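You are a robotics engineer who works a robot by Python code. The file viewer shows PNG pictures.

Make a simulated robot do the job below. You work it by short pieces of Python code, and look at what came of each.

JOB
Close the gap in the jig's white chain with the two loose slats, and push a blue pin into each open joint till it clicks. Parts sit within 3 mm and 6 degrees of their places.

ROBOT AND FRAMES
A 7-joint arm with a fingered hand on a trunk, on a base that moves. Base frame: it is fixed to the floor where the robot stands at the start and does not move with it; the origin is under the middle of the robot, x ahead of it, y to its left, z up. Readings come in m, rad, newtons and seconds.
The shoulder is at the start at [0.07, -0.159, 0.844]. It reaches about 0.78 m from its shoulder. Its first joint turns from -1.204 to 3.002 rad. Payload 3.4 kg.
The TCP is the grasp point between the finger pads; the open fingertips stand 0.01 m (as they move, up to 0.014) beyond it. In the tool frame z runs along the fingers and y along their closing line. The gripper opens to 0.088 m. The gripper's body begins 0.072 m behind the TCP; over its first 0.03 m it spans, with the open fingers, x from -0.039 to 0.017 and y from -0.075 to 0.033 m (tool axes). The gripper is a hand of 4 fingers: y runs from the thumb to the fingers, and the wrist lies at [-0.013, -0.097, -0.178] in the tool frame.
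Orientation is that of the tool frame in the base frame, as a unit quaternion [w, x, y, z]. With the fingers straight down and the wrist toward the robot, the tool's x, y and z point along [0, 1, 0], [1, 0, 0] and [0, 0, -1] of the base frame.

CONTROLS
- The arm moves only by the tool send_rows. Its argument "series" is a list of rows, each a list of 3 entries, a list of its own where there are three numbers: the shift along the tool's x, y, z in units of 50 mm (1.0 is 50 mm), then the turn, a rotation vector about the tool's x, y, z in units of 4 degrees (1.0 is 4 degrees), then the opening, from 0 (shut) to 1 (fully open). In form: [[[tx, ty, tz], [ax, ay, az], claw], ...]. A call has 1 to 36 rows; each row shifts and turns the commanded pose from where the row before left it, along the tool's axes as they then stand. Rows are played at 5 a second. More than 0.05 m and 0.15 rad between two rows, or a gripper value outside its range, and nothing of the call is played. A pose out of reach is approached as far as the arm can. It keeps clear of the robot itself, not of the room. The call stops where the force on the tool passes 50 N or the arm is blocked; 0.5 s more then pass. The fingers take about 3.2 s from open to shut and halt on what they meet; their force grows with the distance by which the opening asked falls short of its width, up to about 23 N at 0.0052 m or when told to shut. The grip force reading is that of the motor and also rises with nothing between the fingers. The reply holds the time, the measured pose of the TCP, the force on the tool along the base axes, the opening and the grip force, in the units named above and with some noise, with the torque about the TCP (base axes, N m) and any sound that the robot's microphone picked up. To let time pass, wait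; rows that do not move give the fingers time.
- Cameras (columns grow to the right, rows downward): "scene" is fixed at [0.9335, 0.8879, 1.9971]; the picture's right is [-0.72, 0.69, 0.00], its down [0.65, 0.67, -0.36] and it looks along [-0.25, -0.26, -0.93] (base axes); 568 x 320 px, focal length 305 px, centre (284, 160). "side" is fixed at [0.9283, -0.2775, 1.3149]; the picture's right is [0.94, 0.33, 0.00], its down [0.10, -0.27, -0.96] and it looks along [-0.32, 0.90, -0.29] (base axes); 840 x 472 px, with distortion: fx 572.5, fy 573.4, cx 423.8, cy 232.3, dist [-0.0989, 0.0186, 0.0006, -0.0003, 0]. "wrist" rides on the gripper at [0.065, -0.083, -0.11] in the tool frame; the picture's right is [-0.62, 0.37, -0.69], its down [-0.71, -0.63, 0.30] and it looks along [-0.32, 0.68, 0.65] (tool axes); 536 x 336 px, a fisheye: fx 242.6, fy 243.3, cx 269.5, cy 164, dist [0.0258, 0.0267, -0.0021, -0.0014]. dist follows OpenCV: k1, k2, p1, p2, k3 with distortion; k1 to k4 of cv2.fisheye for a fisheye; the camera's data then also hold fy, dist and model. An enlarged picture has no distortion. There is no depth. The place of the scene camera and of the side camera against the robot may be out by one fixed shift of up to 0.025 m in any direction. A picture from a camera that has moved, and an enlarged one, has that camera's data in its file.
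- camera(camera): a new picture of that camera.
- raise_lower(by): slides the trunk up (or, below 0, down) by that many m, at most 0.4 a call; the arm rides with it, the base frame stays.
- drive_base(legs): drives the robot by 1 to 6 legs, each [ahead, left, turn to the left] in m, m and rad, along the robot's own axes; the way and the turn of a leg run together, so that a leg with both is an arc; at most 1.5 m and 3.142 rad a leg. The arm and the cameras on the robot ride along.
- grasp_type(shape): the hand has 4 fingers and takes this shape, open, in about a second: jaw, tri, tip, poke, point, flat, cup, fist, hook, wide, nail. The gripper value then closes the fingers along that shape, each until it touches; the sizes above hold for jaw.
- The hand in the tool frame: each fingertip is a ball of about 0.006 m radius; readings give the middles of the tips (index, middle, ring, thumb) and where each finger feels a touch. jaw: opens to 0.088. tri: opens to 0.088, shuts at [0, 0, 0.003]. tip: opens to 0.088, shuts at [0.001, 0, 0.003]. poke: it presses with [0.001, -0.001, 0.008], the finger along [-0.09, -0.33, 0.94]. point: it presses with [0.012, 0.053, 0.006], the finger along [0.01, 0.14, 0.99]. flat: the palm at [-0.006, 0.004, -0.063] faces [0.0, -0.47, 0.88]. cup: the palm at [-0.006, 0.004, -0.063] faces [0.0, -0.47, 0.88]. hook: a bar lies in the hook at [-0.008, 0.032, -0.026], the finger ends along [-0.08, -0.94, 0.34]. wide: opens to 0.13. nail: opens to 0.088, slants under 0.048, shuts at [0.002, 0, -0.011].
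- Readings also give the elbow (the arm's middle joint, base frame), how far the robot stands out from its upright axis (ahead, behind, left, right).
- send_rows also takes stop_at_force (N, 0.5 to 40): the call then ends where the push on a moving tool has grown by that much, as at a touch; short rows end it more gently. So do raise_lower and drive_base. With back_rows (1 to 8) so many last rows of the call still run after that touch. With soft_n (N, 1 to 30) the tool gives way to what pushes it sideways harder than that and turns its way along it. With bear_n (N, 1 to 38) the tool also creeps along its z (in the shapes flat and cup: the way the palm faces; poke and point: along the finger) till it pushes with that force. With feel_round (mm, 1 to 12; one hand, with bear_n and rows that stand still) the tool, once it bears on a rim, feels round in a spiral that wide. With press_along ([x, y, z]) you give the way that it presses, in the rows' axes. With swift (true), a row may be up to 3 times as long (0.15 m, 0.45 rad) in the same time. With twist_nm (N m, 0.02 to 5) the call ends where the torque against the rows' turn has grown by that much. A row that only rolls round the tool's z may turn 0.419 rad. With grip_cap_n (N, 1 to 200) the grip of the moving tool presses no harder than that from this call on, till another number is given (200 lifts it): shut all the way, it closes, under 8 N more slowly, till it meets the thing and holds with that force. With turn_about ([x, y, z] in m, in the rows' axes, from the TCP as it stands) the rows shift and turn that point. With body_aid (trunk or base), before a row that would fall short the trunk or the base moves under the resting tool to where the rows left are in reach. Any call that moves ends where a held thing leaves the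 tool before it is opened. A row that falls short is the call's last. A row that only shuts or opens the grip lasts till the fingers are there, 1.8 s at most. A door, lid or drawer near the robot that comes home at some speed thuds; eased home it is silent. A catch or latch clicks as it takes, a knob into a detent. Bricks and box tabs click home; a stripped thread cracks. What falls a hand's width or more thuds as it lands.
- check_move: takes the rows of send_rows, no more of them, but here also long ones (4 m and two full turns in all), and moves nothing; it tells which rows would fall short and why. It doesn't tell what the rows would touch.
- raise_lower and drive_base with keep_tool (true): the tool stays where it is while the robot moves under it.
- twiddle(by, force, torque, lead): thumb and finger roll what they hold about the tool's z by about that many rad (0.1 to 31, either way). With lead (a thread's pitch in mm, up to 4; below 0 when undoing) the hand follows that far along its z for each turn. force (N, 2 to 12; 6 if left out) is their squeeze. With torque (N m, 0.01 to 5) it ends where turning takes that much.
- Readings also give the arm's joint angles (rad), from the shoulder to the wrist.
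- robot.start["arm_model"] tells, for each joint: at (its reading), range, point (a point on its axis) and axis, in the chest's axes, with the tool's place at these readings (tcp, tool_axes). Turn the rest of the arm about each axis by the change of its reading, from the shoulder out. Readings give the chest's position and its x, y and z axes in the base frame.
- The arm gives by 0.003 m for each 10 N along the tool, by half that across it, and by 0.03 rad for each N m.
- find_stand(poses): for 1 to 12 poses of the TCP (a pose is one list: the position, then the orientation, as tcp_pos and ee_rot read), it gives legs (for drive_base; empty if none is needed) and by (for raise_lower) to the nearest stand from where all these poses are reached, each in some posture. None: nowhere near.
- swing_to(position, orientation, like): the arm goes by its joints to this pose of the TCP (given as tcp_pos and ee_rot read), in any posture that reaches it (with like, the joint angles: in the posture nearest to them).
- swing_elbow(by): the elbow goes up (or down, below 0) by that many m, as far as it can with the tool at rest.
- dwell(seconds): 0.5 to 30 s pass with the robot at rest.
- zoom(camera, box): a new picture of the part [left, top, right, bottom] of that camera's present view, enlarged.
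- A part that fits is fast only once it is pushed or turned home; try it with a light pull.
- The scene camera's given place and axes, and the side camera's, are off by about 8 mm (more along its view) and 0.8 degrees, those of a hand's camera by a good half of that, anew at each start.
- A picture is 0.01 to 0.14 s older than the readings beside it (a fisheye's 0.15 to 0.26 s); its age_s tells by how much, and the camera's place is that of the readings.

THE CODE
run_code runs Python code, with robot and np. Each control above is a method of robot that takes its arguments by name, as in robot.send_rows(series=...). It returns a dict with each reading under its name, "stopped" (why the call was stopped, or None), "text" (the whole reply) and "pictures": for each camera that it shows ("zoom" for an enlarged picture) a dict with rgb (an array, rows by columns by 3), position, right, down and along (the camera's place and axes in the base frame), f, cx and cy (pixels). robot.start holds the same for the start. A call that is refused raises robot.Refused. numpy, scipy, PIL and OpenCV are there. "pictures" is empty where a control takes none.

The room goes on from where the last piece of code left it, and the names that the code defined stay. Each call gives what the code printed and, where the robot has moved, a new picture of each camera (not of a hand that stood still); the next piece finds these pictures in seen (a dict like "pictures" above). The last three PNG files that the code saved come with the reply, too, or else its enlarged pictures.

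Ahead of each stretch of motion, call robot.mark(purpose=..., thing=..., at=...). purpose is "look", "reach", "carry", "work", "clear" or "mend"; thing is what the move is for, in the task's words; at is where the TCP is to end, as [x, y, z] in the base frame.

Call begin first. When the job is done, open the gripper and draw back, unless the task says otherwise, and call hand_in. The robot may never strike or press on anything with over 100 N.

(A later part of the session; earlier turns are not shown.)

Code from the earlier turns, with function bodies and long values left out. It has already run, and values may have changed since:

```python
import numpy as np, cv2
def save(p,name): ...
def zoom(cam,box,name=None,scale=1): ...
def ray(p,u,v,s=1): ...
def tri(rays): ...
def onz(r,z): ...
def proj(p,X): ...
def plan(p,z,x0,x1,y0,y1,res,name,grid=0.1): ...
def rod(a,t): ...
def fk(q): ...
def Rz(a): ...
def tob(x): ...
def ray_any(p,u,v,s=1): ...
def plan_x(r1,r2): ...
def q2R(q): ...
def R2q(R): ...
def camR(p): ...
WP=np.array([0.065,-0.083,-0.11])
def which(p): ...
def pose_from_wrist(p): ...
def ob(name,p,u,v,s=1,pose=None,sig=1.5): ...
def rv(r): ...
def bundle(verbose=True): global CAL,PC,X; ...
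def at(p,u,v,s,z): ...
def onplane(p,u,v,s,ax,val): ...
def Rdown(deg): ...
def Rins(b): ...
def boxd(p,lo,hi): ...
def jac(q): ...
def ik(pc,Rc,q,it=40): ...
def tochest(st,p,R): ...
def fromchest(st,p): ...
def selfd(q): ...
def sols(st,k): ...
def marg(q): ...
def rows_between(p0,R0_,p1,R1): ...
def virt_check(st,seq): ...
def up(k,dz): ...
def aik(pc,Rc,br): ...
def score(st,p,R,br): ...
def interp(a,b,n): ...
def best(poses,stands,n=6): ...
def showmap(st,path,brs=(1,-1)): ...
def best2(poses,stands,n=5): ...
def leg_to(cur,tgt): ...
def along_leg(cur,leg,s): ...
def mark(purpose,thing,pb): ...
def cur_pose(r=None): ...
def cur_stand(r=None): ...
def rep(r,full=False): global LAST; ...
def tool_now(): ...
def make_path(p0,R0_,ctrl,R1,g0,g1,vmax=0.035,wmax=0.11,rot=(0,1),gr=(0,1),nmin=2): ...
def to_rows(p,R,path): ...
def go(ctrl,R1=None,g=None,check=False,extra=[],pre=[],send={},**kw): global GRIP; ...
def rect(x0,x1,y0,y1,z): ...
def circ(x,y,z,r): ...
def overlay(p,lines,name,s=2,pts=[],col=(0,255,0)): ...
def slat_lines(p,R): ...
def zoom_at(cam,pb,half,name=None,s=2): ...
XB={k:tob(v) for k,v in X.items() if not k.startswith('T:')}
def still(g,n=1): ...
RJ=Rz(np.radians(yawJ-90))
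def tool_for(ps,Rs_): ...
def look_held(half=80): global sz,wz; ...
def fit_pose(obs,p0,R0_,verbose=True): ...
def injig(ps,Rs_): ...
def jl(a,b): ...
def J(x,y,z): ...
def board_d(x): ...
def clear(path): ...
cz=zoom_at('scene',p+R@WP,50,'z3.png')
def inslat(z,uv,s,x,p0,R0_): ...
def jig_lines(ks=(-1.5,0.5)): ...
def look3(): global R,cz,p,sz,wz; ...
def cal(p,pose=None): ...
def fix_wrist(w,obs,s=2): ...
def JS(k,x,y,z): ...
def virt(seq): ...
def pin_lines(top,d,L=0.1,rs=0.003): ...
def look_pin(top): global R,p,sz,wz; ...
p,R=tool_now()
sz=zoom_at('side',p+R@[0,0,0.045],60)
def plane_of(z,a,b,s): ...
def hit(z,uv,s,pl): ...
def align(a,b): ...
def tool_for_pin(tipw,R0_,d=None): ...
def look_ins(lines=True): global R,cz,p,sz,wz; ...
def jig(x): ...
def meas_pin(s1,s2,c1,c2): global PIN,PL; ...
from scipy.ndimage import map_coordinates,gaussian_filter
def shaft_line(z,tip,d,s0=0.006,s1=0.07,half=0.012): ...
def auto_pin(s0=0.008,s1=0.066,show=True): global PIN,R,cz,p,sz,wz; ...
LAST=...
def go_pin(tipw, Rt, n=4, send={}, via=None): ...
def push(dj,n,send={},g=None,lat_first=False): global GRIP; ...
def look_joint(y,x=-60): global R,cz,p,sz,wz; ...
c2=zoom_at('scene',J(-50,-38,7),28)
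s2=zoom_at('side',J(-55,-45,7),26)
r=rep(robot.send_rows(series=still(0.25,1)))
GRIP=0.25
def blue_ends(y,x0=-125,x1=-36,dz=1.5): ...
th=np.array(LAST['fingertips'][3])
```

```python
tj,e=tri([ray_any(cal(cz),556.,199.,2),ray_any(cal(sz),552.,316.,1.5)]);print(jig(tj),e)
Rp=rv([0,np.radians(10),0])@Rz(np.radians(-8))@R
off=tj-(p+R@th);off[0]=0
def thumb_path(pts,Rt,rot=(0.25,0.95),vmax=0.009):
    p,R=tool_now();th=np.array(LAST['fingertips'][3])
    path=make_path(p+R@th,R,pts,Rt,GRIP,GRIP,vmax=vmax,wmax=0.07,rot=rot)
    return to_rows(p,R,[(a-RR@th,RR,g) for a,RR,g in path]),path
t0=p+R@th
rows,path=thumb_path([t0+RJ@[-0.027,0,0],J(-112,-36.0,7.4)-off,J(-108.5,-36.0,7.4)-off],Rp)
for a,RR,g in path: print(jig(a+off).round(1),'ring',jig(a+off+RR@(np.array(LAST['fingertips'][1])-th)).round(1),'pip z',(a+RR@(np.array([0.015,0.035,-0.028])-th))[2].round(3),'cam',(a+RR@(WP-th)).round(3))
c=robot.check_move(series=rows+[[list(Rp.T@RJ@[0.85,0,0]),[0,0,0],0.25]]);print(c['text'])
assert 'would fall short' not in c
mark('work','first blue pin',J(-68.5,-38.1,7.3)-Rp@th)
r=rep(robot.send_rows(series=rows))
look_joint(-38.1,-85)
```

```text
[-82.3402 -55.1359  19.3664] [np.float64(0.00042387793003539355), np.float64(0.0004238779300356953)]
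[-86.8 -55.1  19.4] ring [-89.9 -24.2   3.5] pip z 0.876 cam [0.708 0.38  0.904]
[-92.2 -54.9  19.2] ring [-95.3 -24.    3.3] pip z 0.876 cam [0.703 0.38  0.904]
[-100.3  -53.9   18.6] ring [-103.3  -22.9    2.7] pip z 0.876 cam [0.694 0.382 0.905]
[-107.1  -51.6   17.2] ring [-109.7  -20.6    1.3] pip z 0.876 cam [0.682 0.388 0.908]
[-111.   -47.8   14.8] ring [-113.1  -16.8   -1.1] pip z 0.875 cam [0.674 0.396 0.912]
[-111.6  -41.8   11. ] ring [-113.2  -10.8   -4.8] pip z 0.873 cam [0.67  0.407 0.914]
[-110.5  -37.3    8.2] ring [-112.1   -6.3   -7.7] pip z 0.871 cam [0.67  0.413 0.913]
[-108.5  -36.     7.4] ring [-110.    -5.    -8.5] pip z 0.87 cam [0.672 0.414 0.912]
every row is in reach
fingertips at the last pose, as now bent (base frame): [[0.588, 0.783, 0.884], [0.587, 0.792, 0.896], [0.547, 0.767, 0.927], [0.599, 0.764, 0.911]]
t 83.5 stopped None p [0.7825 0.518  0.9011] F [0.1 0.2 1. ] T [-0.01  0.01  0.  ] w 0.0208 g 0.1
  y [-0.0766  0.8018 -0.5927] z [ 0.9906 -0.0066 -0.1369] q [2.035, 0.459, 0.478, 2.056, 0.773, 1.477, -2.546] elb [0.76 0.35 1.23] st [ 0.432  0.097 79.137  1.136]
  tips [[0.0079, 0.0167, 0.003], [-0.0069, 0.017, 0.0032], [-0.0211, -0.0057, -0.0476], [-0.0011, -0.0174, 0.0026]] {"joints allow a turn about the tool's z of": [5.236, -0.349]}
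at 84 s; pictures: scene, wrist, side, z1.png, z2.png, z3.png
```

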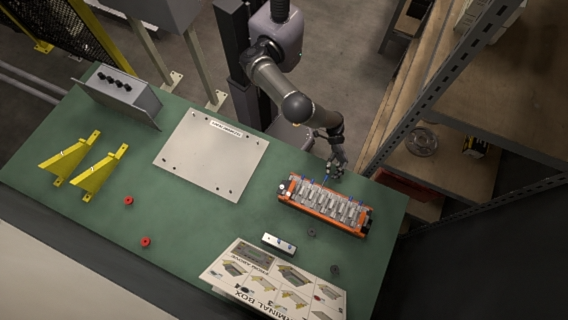

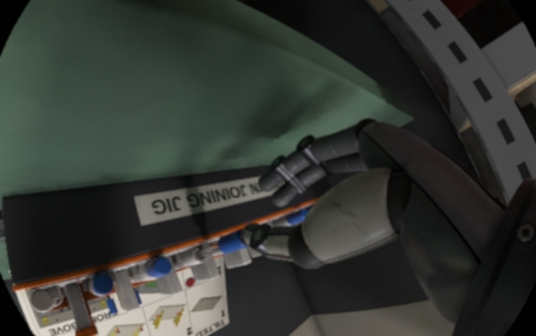

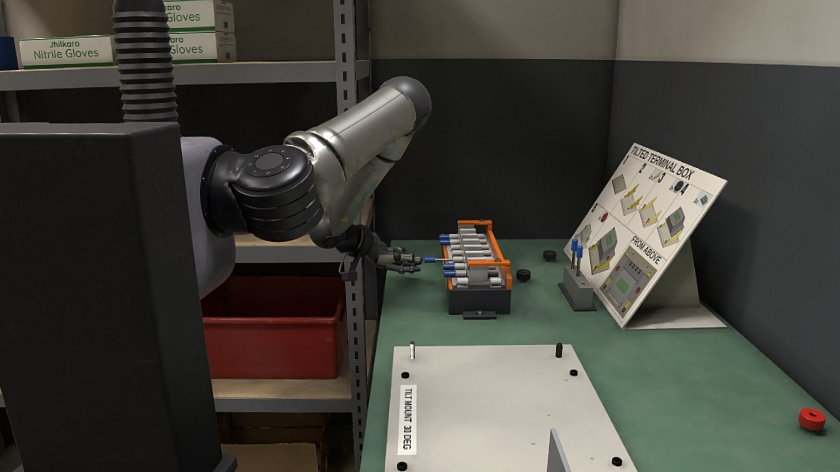

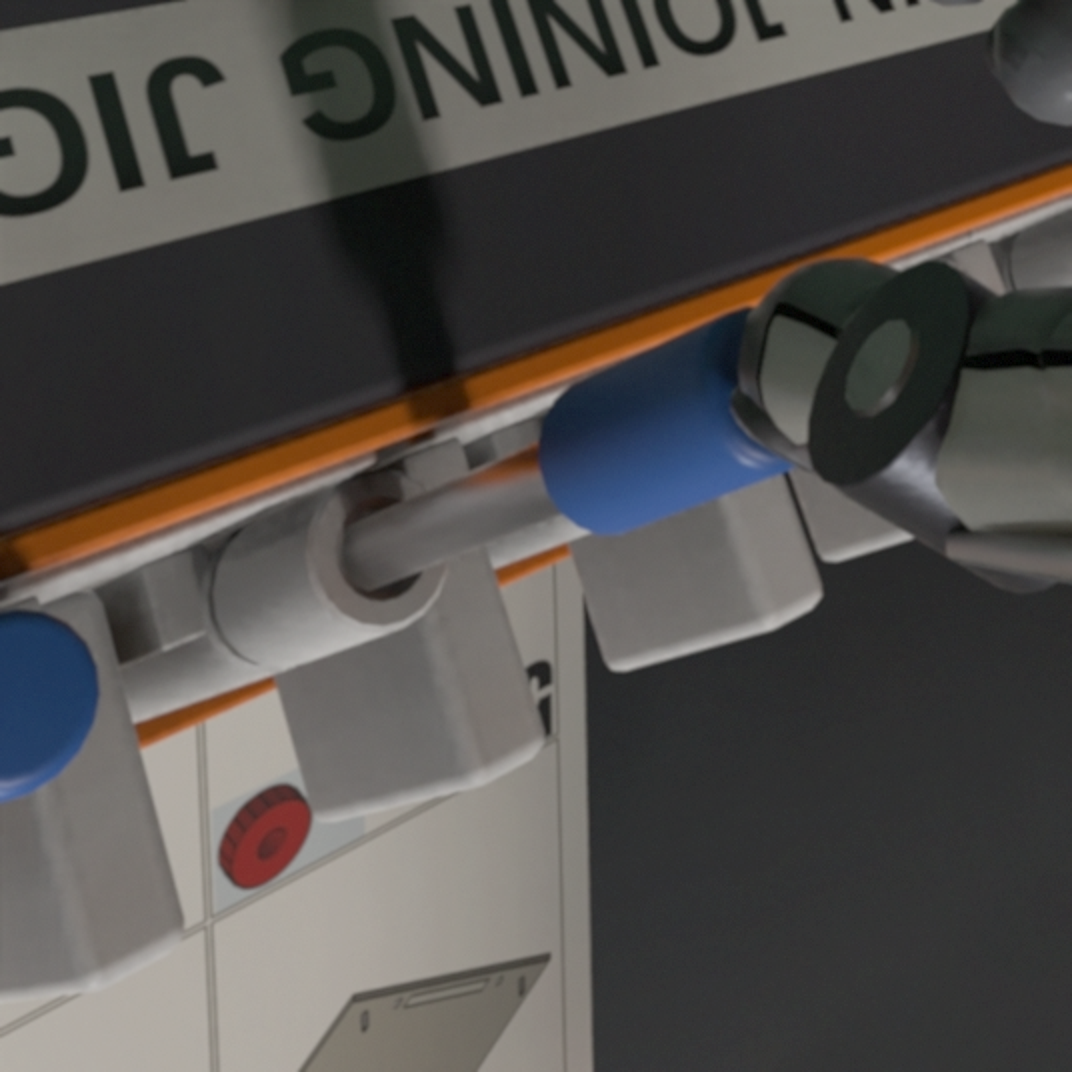

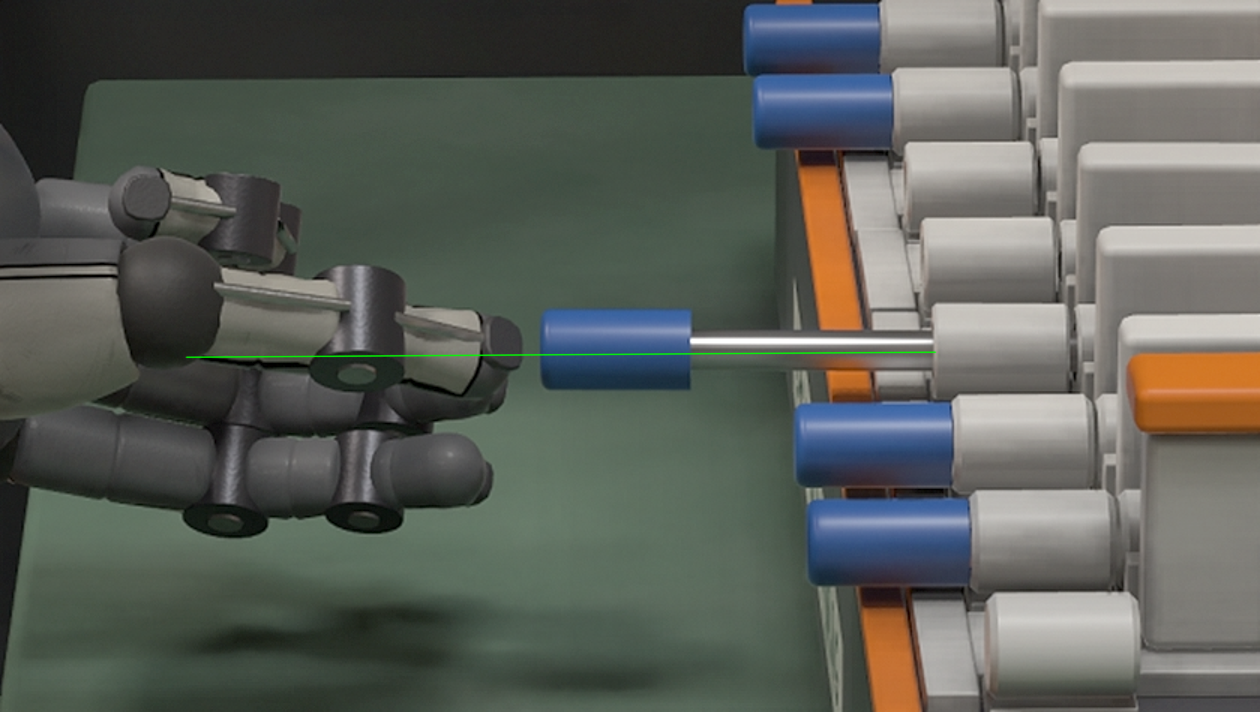

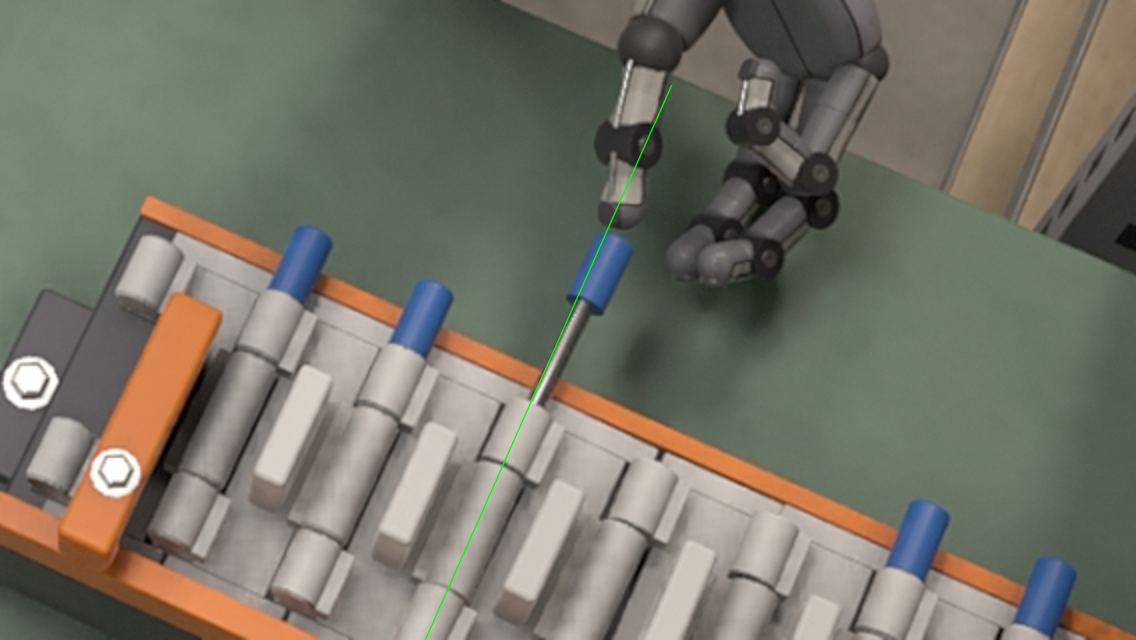

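```python
def steps(ds,send={}):
    p,R=tool_now();return rep(robot.send_rows(series=[[list(map(float,R.T@RJ@np.array(s)/50)),[0,0,0],GRIP] for s in ds],**send))
r=steps([[4,0,0]]+[[3,-0.6,0]]*3+[[3,0,0]]*8,dict(stop_at_force=12))
print(blue_ends(-38.1))
look_joint(-38.1,-60)
```

```text
t 86.5 stopped None p [0.8149 0.5186 0.9019] F [-8.6 -0.6  0.6] T [ 0.   -0.08 -0.12] w 0.0206 g 0.0
  y [-0.0753  0.803  -0.5912] z [ 0.9905 -0.0084 -0.1375] q [2.075, 0.522, 0.394, 2.047, 0.709, 1.403, -2.564] elb [0.77 0.34 1.23] st [ 0.432  0.097 79.137  1.137]
  tips [[0.0079, 0.0167, 0.003], [-0.0069, 0.017, 0.0032], [-0.0211, -0.0057, -0.0476], [0.0, -0.0181, 0.0033]] {'touch': [None, None, None, [-0.0036, -0.02, 0.0104]], "joints allow a turn about the tool's z of": [5.585, -0.349]}
(np.float64(-68.1), np.float64(-46.0))
at 87 s; pictures: scene, wrist, side, z1.png, z2.png, z3.png
```

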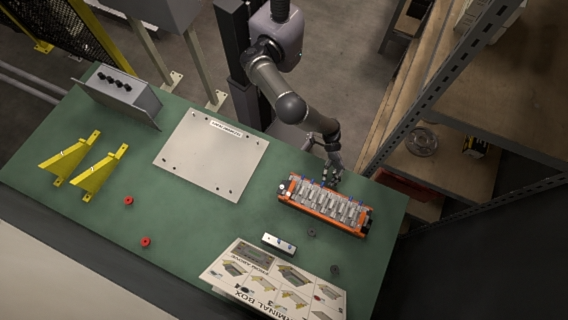

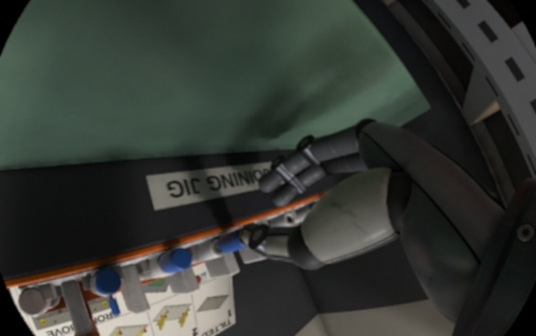

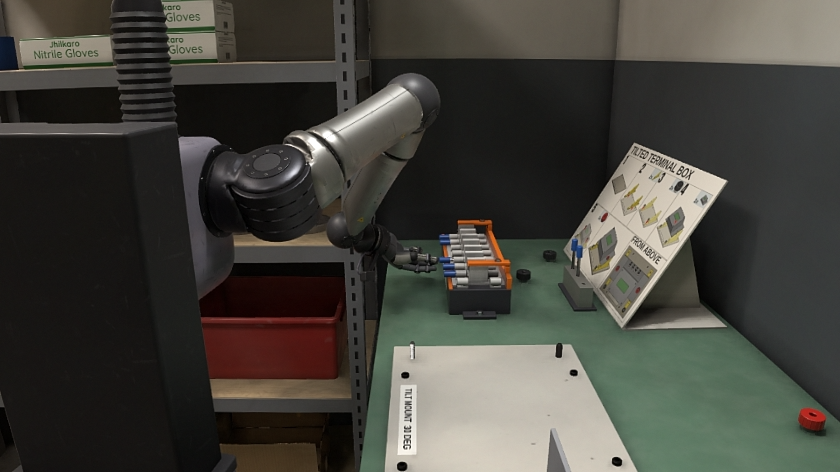

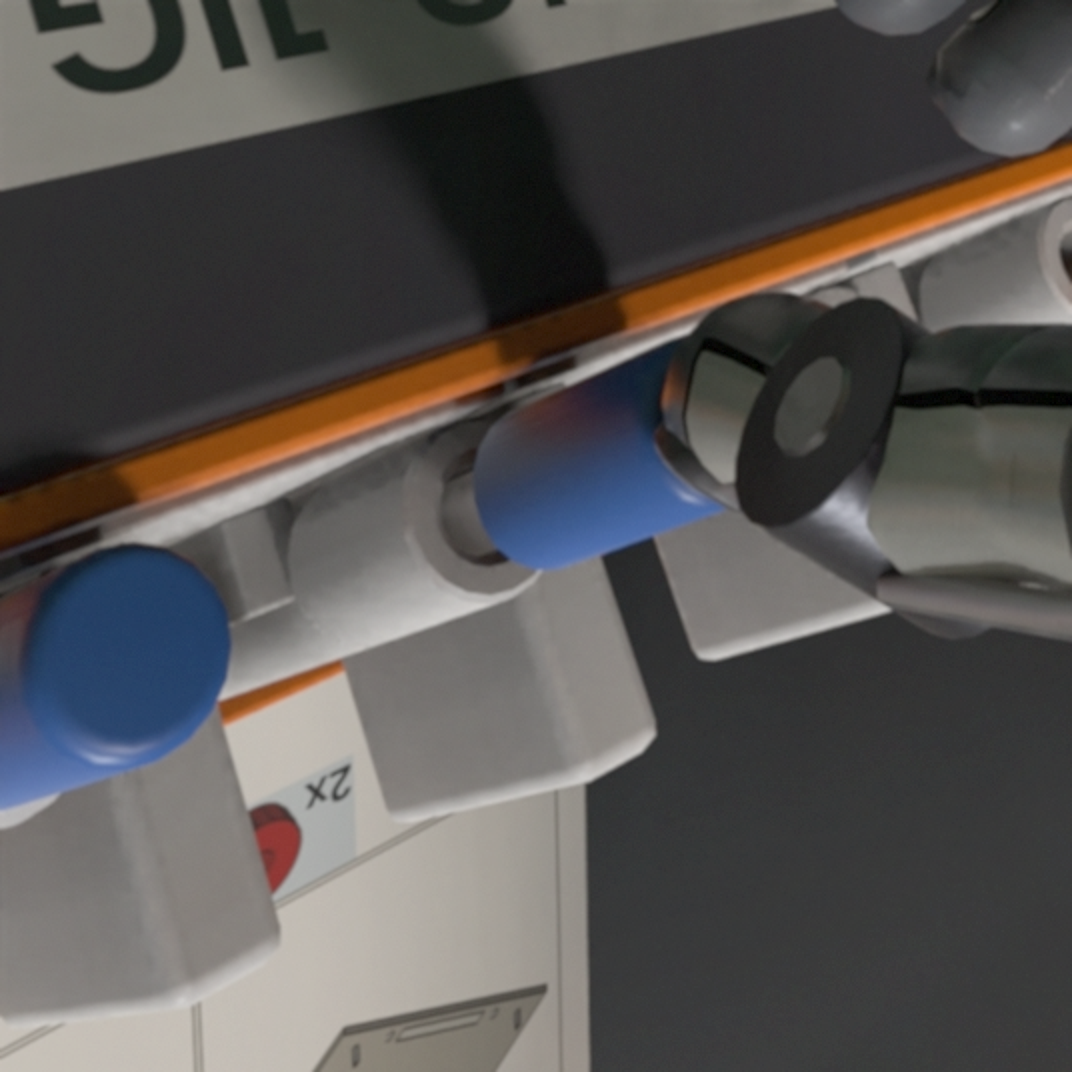

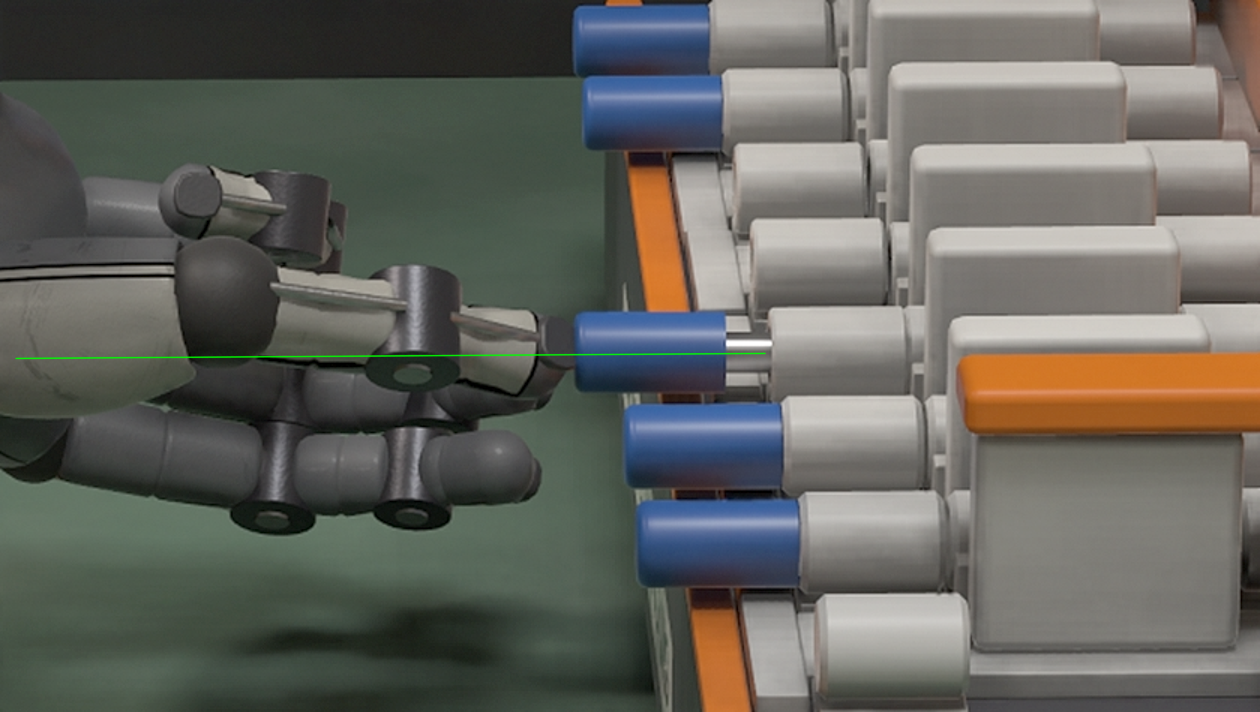

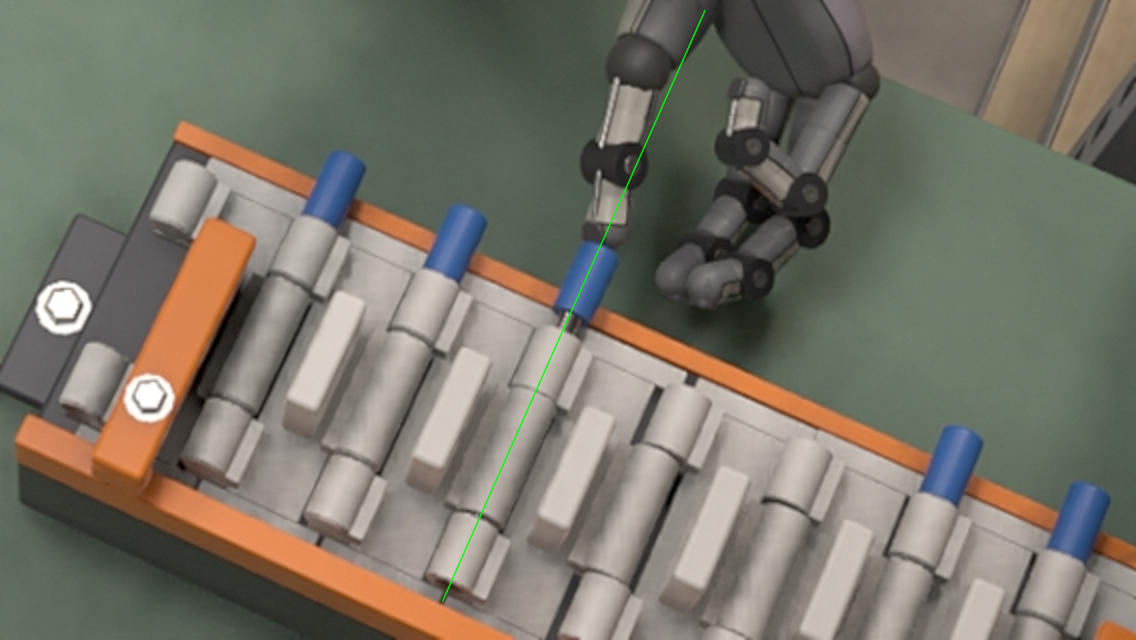

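```python
r=steps([[1.5,0,0]]*7,dict(stop_at_force=16))
print(blue_ends(-38.1));print(r['text'][-200:])
look_joint(-38.1,-50)
```

```text
t 88.3 stopped None p [0.8214 0.5168 0.9009] F [-13.   -0.9   1.4] T [-0.01 -0.21 -0.21] w 0.0241 g 0.0
  y [-0.073   0.8035 -0.5909] z [ 0.9909 -0.0087 -0.1342] q [2.068, 0.55, 0.389, 2.039, 0.681, 1.395, -2.578] elb [0.78 0.34 1.23] st [ 0.432  0.097 79.137  1.137]
  tips [[0.0079, 0.0167, 0.003], [-0.0069, 0.017, 0.0032], [-0.0211, -0.0057, -0.0476], [0.0004, -0.0184, 0.0024]] {'touch': [None, None, None, [-0.0024, -0.02, 0.0093]], "joints allow a turn about the tool's z of": [1.047, -0.349], 'heard': 'snap'}
(np.float64(-61.6), np.float64(-39.4))
2422, 1.739]
stands out: [0.528, 0.258, 0.261, 0.366]
chest position: [0.3705, 0.2421, 1.1374]
chest axes: [[-0.1662, 0.9861, 0.0003], [-0.9861, -0.1662, -0.0016], [-0.0015, -0.0006, 1.0]]
heard: snap
at 88 s; pictures: scene, wrist, side, z1.png, z2.png, z3.png
```

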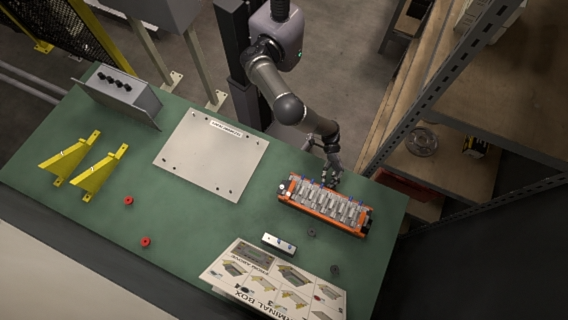

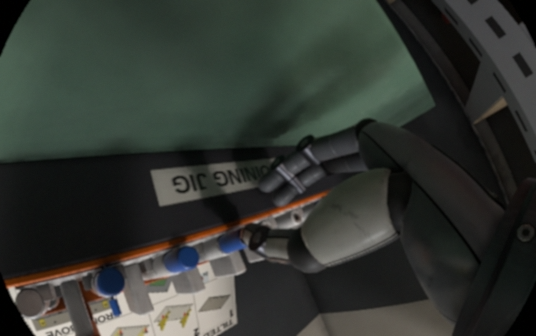

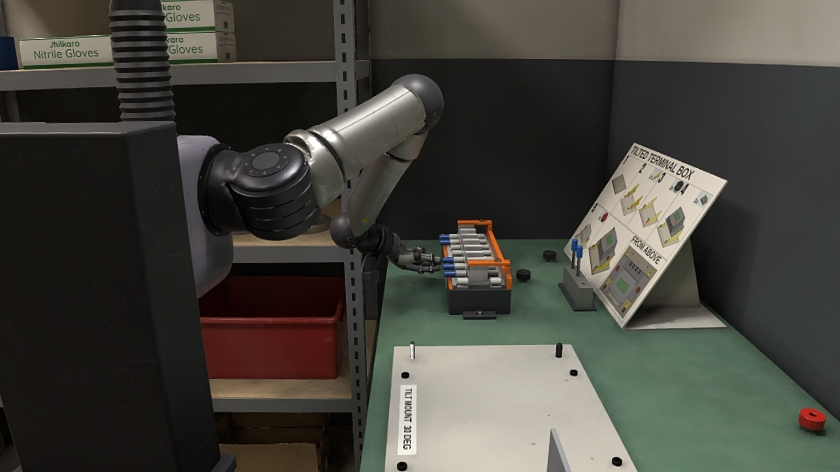

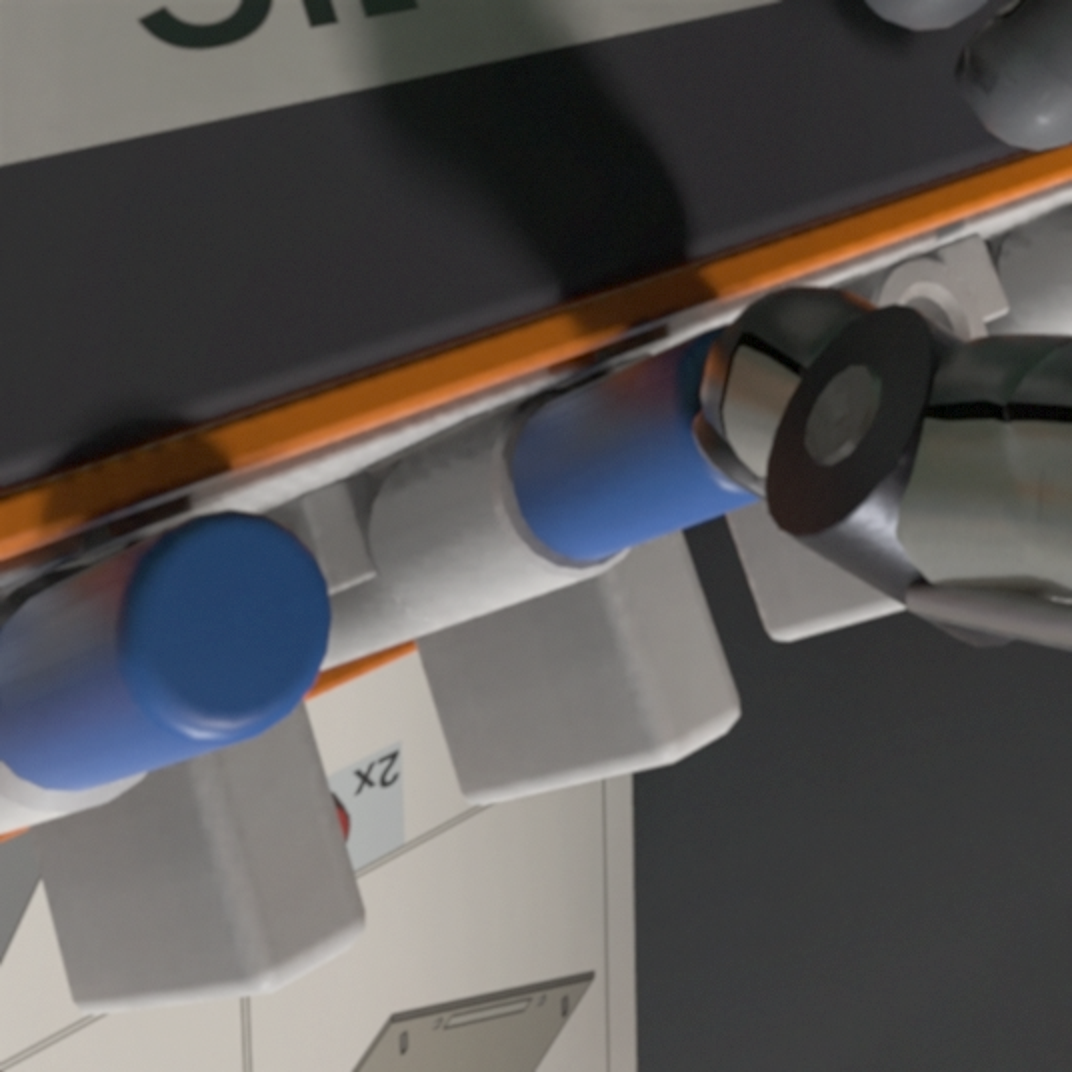

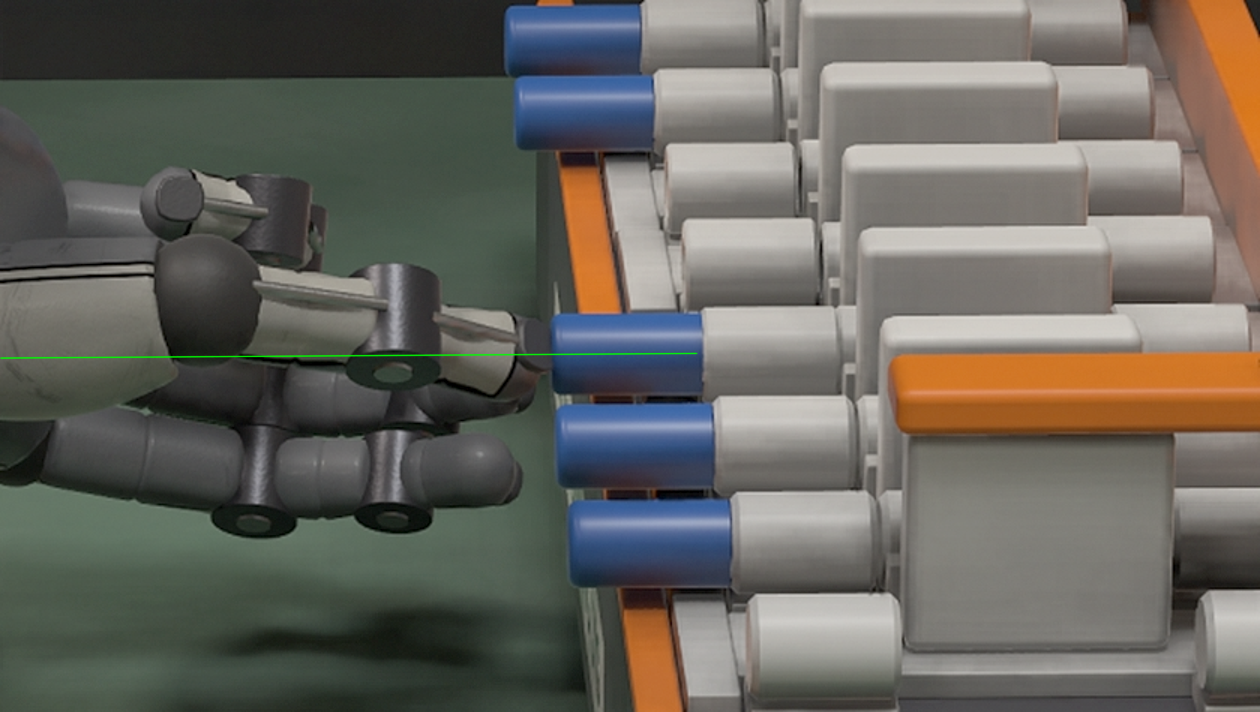

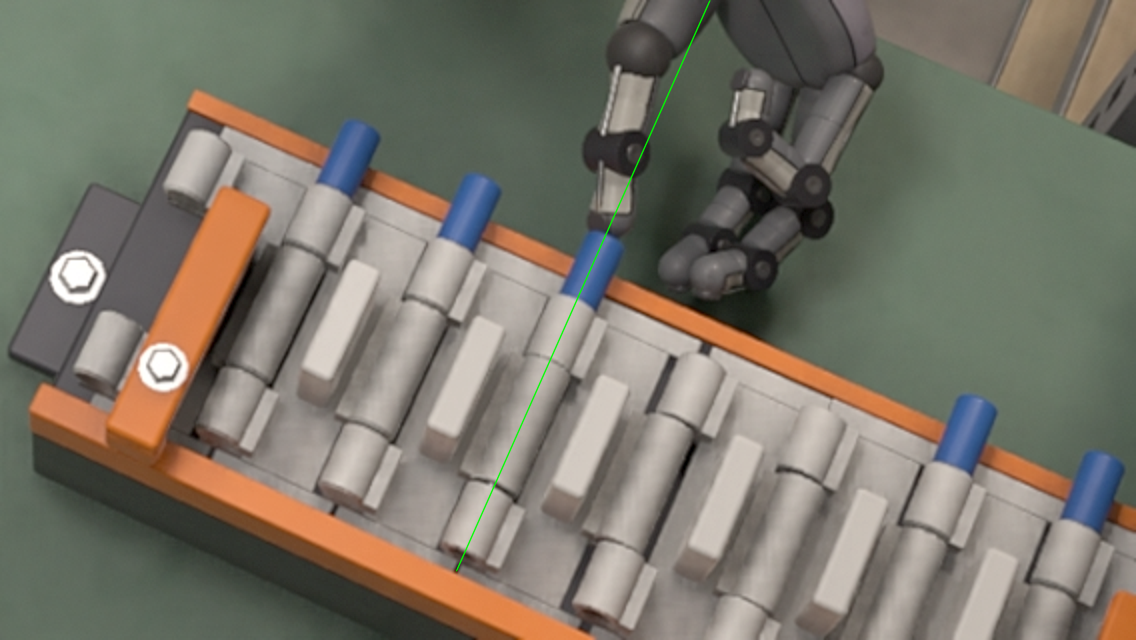

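```python
def to_next_pin(name,thing,lead=0.0055):
    p,R=tool_now();top=XB[name];h=top+[-lead,0,0.016]
    ctrl=[p+[-0.035,0,0.003],p+[-0.03,0,0.10],[0.95,(p[1]+top[1])/2,1.03],[h[0],h[1],1.025],h]
    path=make_path(p,R,ctrl,Rdown(5),GRIP,0.25,rot=(0.14,0.9),wmax=0.135)
    print(np.array([x[0] for x in path]).round(3)[:9].tolist());clear(path)
    mark('reach',thing,top-[0,0,0.005])
    return go(ctrl,Rdown(5),g=0.25,rot=(0.14,0.9),wmax=0.135)
r=to_next_pin('pin2','second blue pin')
look_pin(XB['pin2']);print(blue_ends(-38.1))
```

```text
[[0.81, 0.518, 0.903], [0.794, 0.518, 0.918], [0.789, 0.518, 0.952], [0.801, 0.515, 0.982], [0.818, 0.512, 0.997], [0.833, 0.508, 1.005], [0.848, 0.505, 1.01], [0.861, 0.502, 1.013], [0.874, 0.499, 1.016]]
board clearance cam/wrist/tcp [np.float64(0.23), np.float64(0.27), np.float64(0.073)]
t 93.7 stopped None p [1.0954 0.4459 0.9718] F [-0.8  0.3 -0.2] T [-0.03 -0.01 -0.01] w 0.0217 g 0.1
  y [ 0.9963  0.0857 -0.0028] z [-0.0028  0.0004 -1.    ] q [2.419, 1.318, 0.539, 1.3, 1.182, 1.215, -1.826] elb [0.88 0.16 1.18] st [ 0.432  0.097 79.137  1.136]
  tips [[0.0079, 0.0167, 0.003], [-0.0069, 0.017, 0.0032], [-0.0211, -0.0057, -0.0476], [-0.0003, -0.0181, 0.0036]] {"joints allow a turn about the tool's z of": [1.047, -0.873]}
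  rows 24 now [1.0978 0.446  0.9703] err mm [11.  -1.8 -2.4] deg [-0.05  0.16 -0.03]
(np.float64(-61.6), np.float64(-39.4))
at 94 s; pictures: scene, wrist, side, z1.png, z2.png
```

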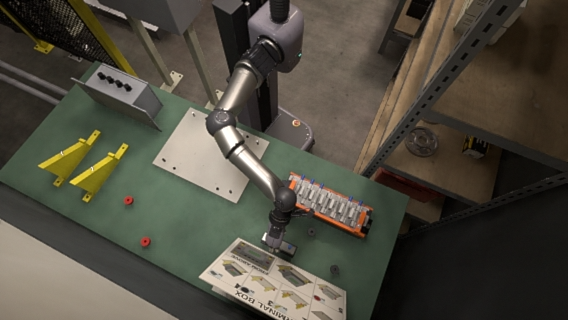

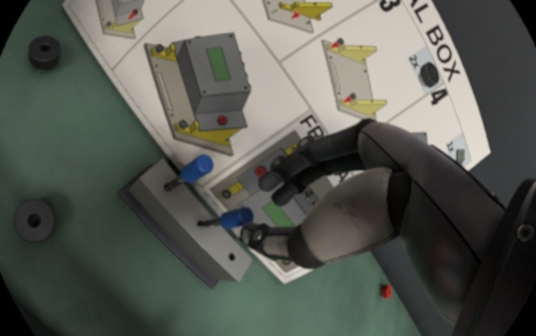

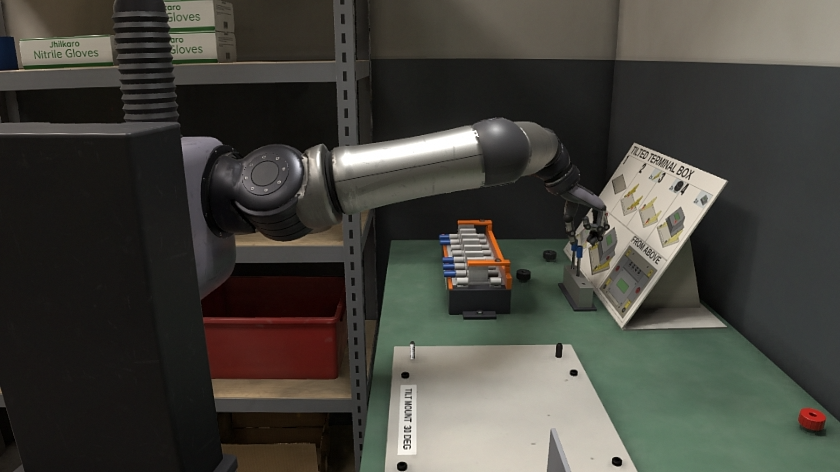

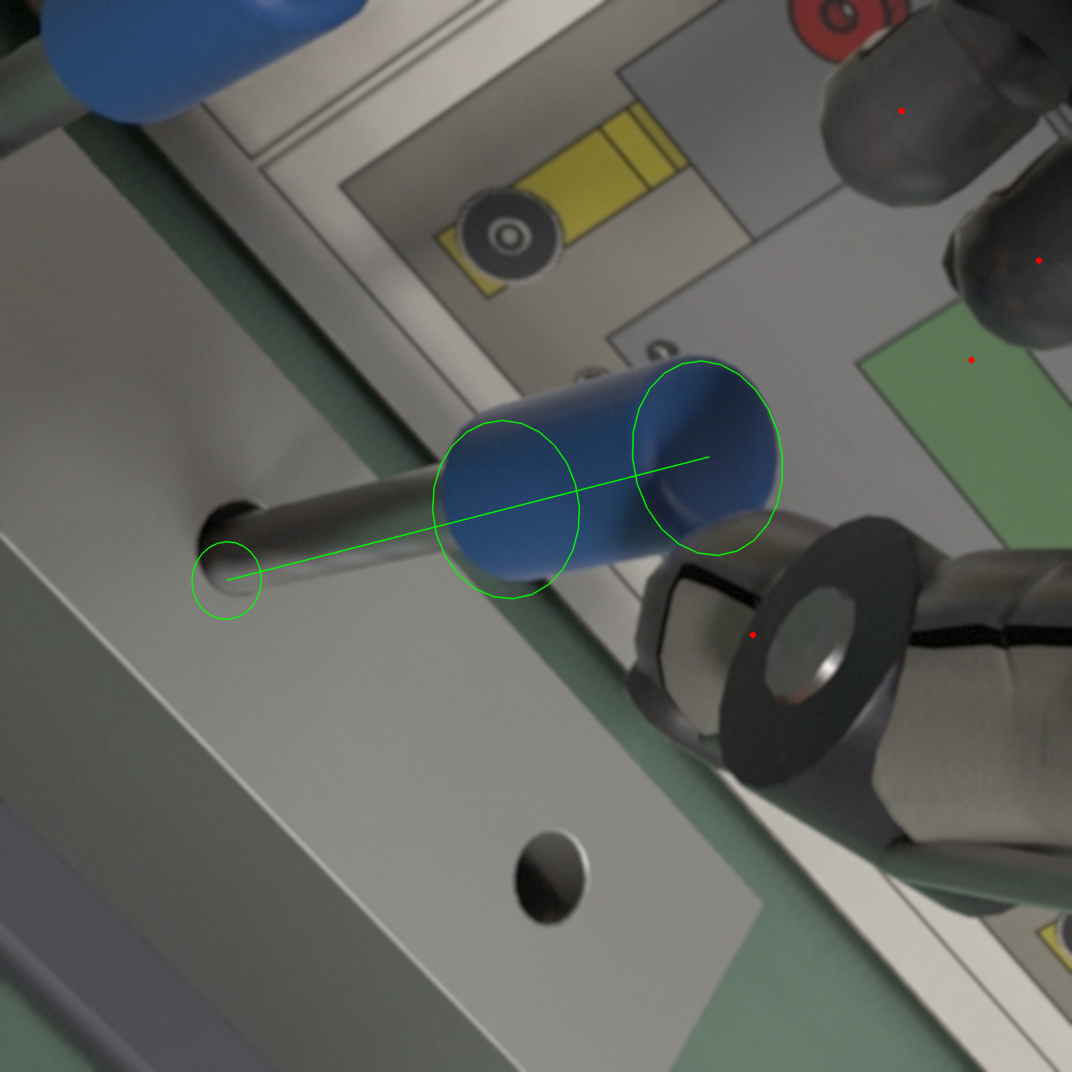

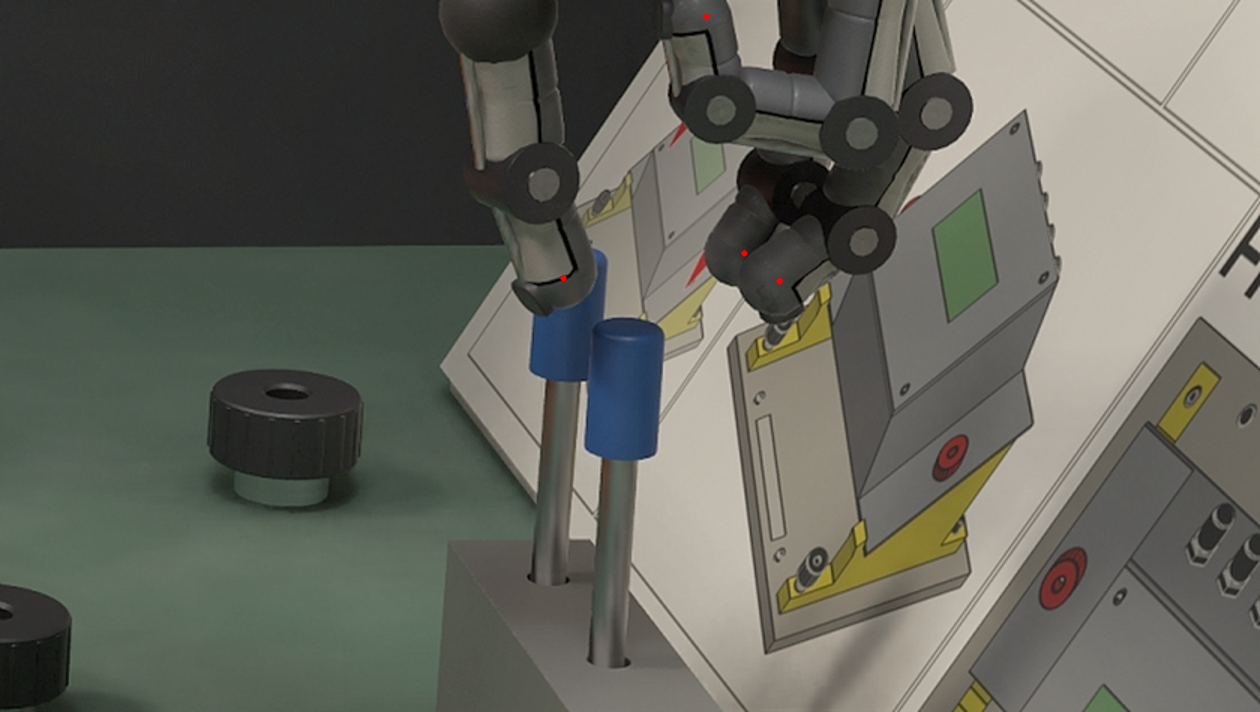

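```python
tgt=XB['pin2']+[0.0006,0.0005,-0.0058]
mark('reach','second blue pin',tgt)
r=go([[tgt[0],tgt[1],0.966],tgt],Rdown(5),vmax=0.009)
p,R=tool_now()
assert np.linalg.norm((p-tgt)[:2])<0.0028
r=rep(robot.send_rows(series=still(0,2),grip_cap_n=6));GRIP=0
look_pin(XB['pin2'])
```

```text
t 95.0 stopped None p [1.0904 0.4471 0.9512] F [ 0.3  0.2 -0.6] T [0.   0.04 0.  ] w 0.0217 g 0.1
  y [ 0.9963  0.0857 -0.0034] z [-0.0032 -0.0024 -1.    ] q [2.377, 1.311, 0.525, 1.319, 1.175, 1.18, -1.773] elb [0.88 0.16 1.18] st [ 0.432  0.097 79.137  1.136]
  tips [[0.0079, 0.0167, 0.003], [-0.0069, 0.017, 0.0032], [-0.0211, -0.0057, -0.0476], [-0.0003, -0.0181, 0.0036]] {"joints allow a turn about the tool's z of": [1.047, -0.873]}
  rows 4 now [1.0902 0.4471 0.9509] err mm [-2.6 -1.2 -0. ] deg [-0.04  0.1  -0.11]
Traceback (most recent call last):
  File "code76", line 6, in <module>
    assert np.linalg.norm((p-tgt)[:2])<0.0028
           ^^^^^^^^^^^^^^^^^^^^^^^^^^^^^^^^^^
AssertionError
at 95 s; pictures: scene, wrist, side
```

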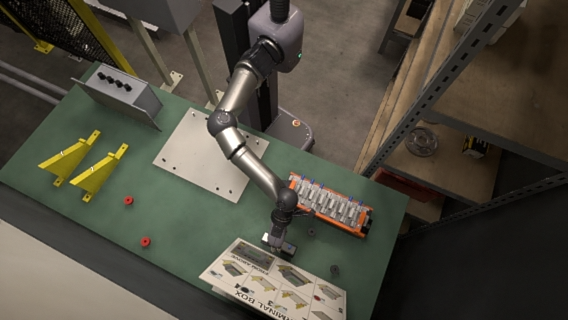

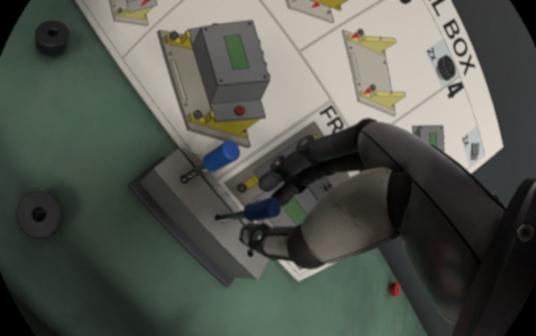

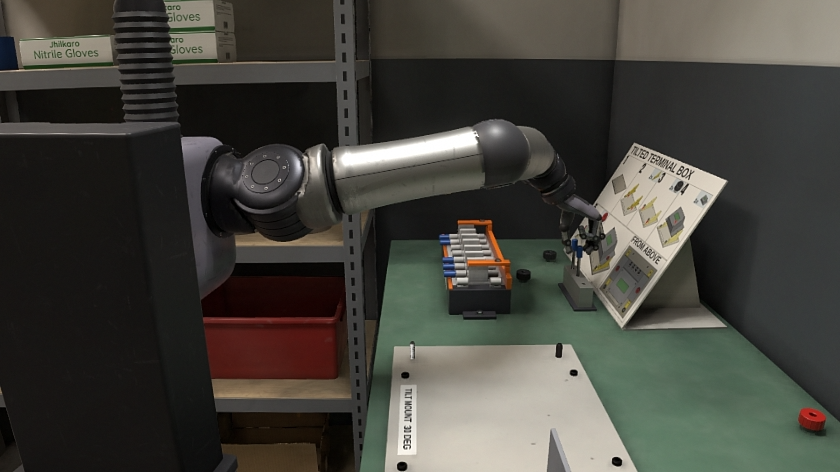

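```python
look_pin(XB['pin2'])
```

```text
at 95 s; pictures: z1.png, z2.png
```

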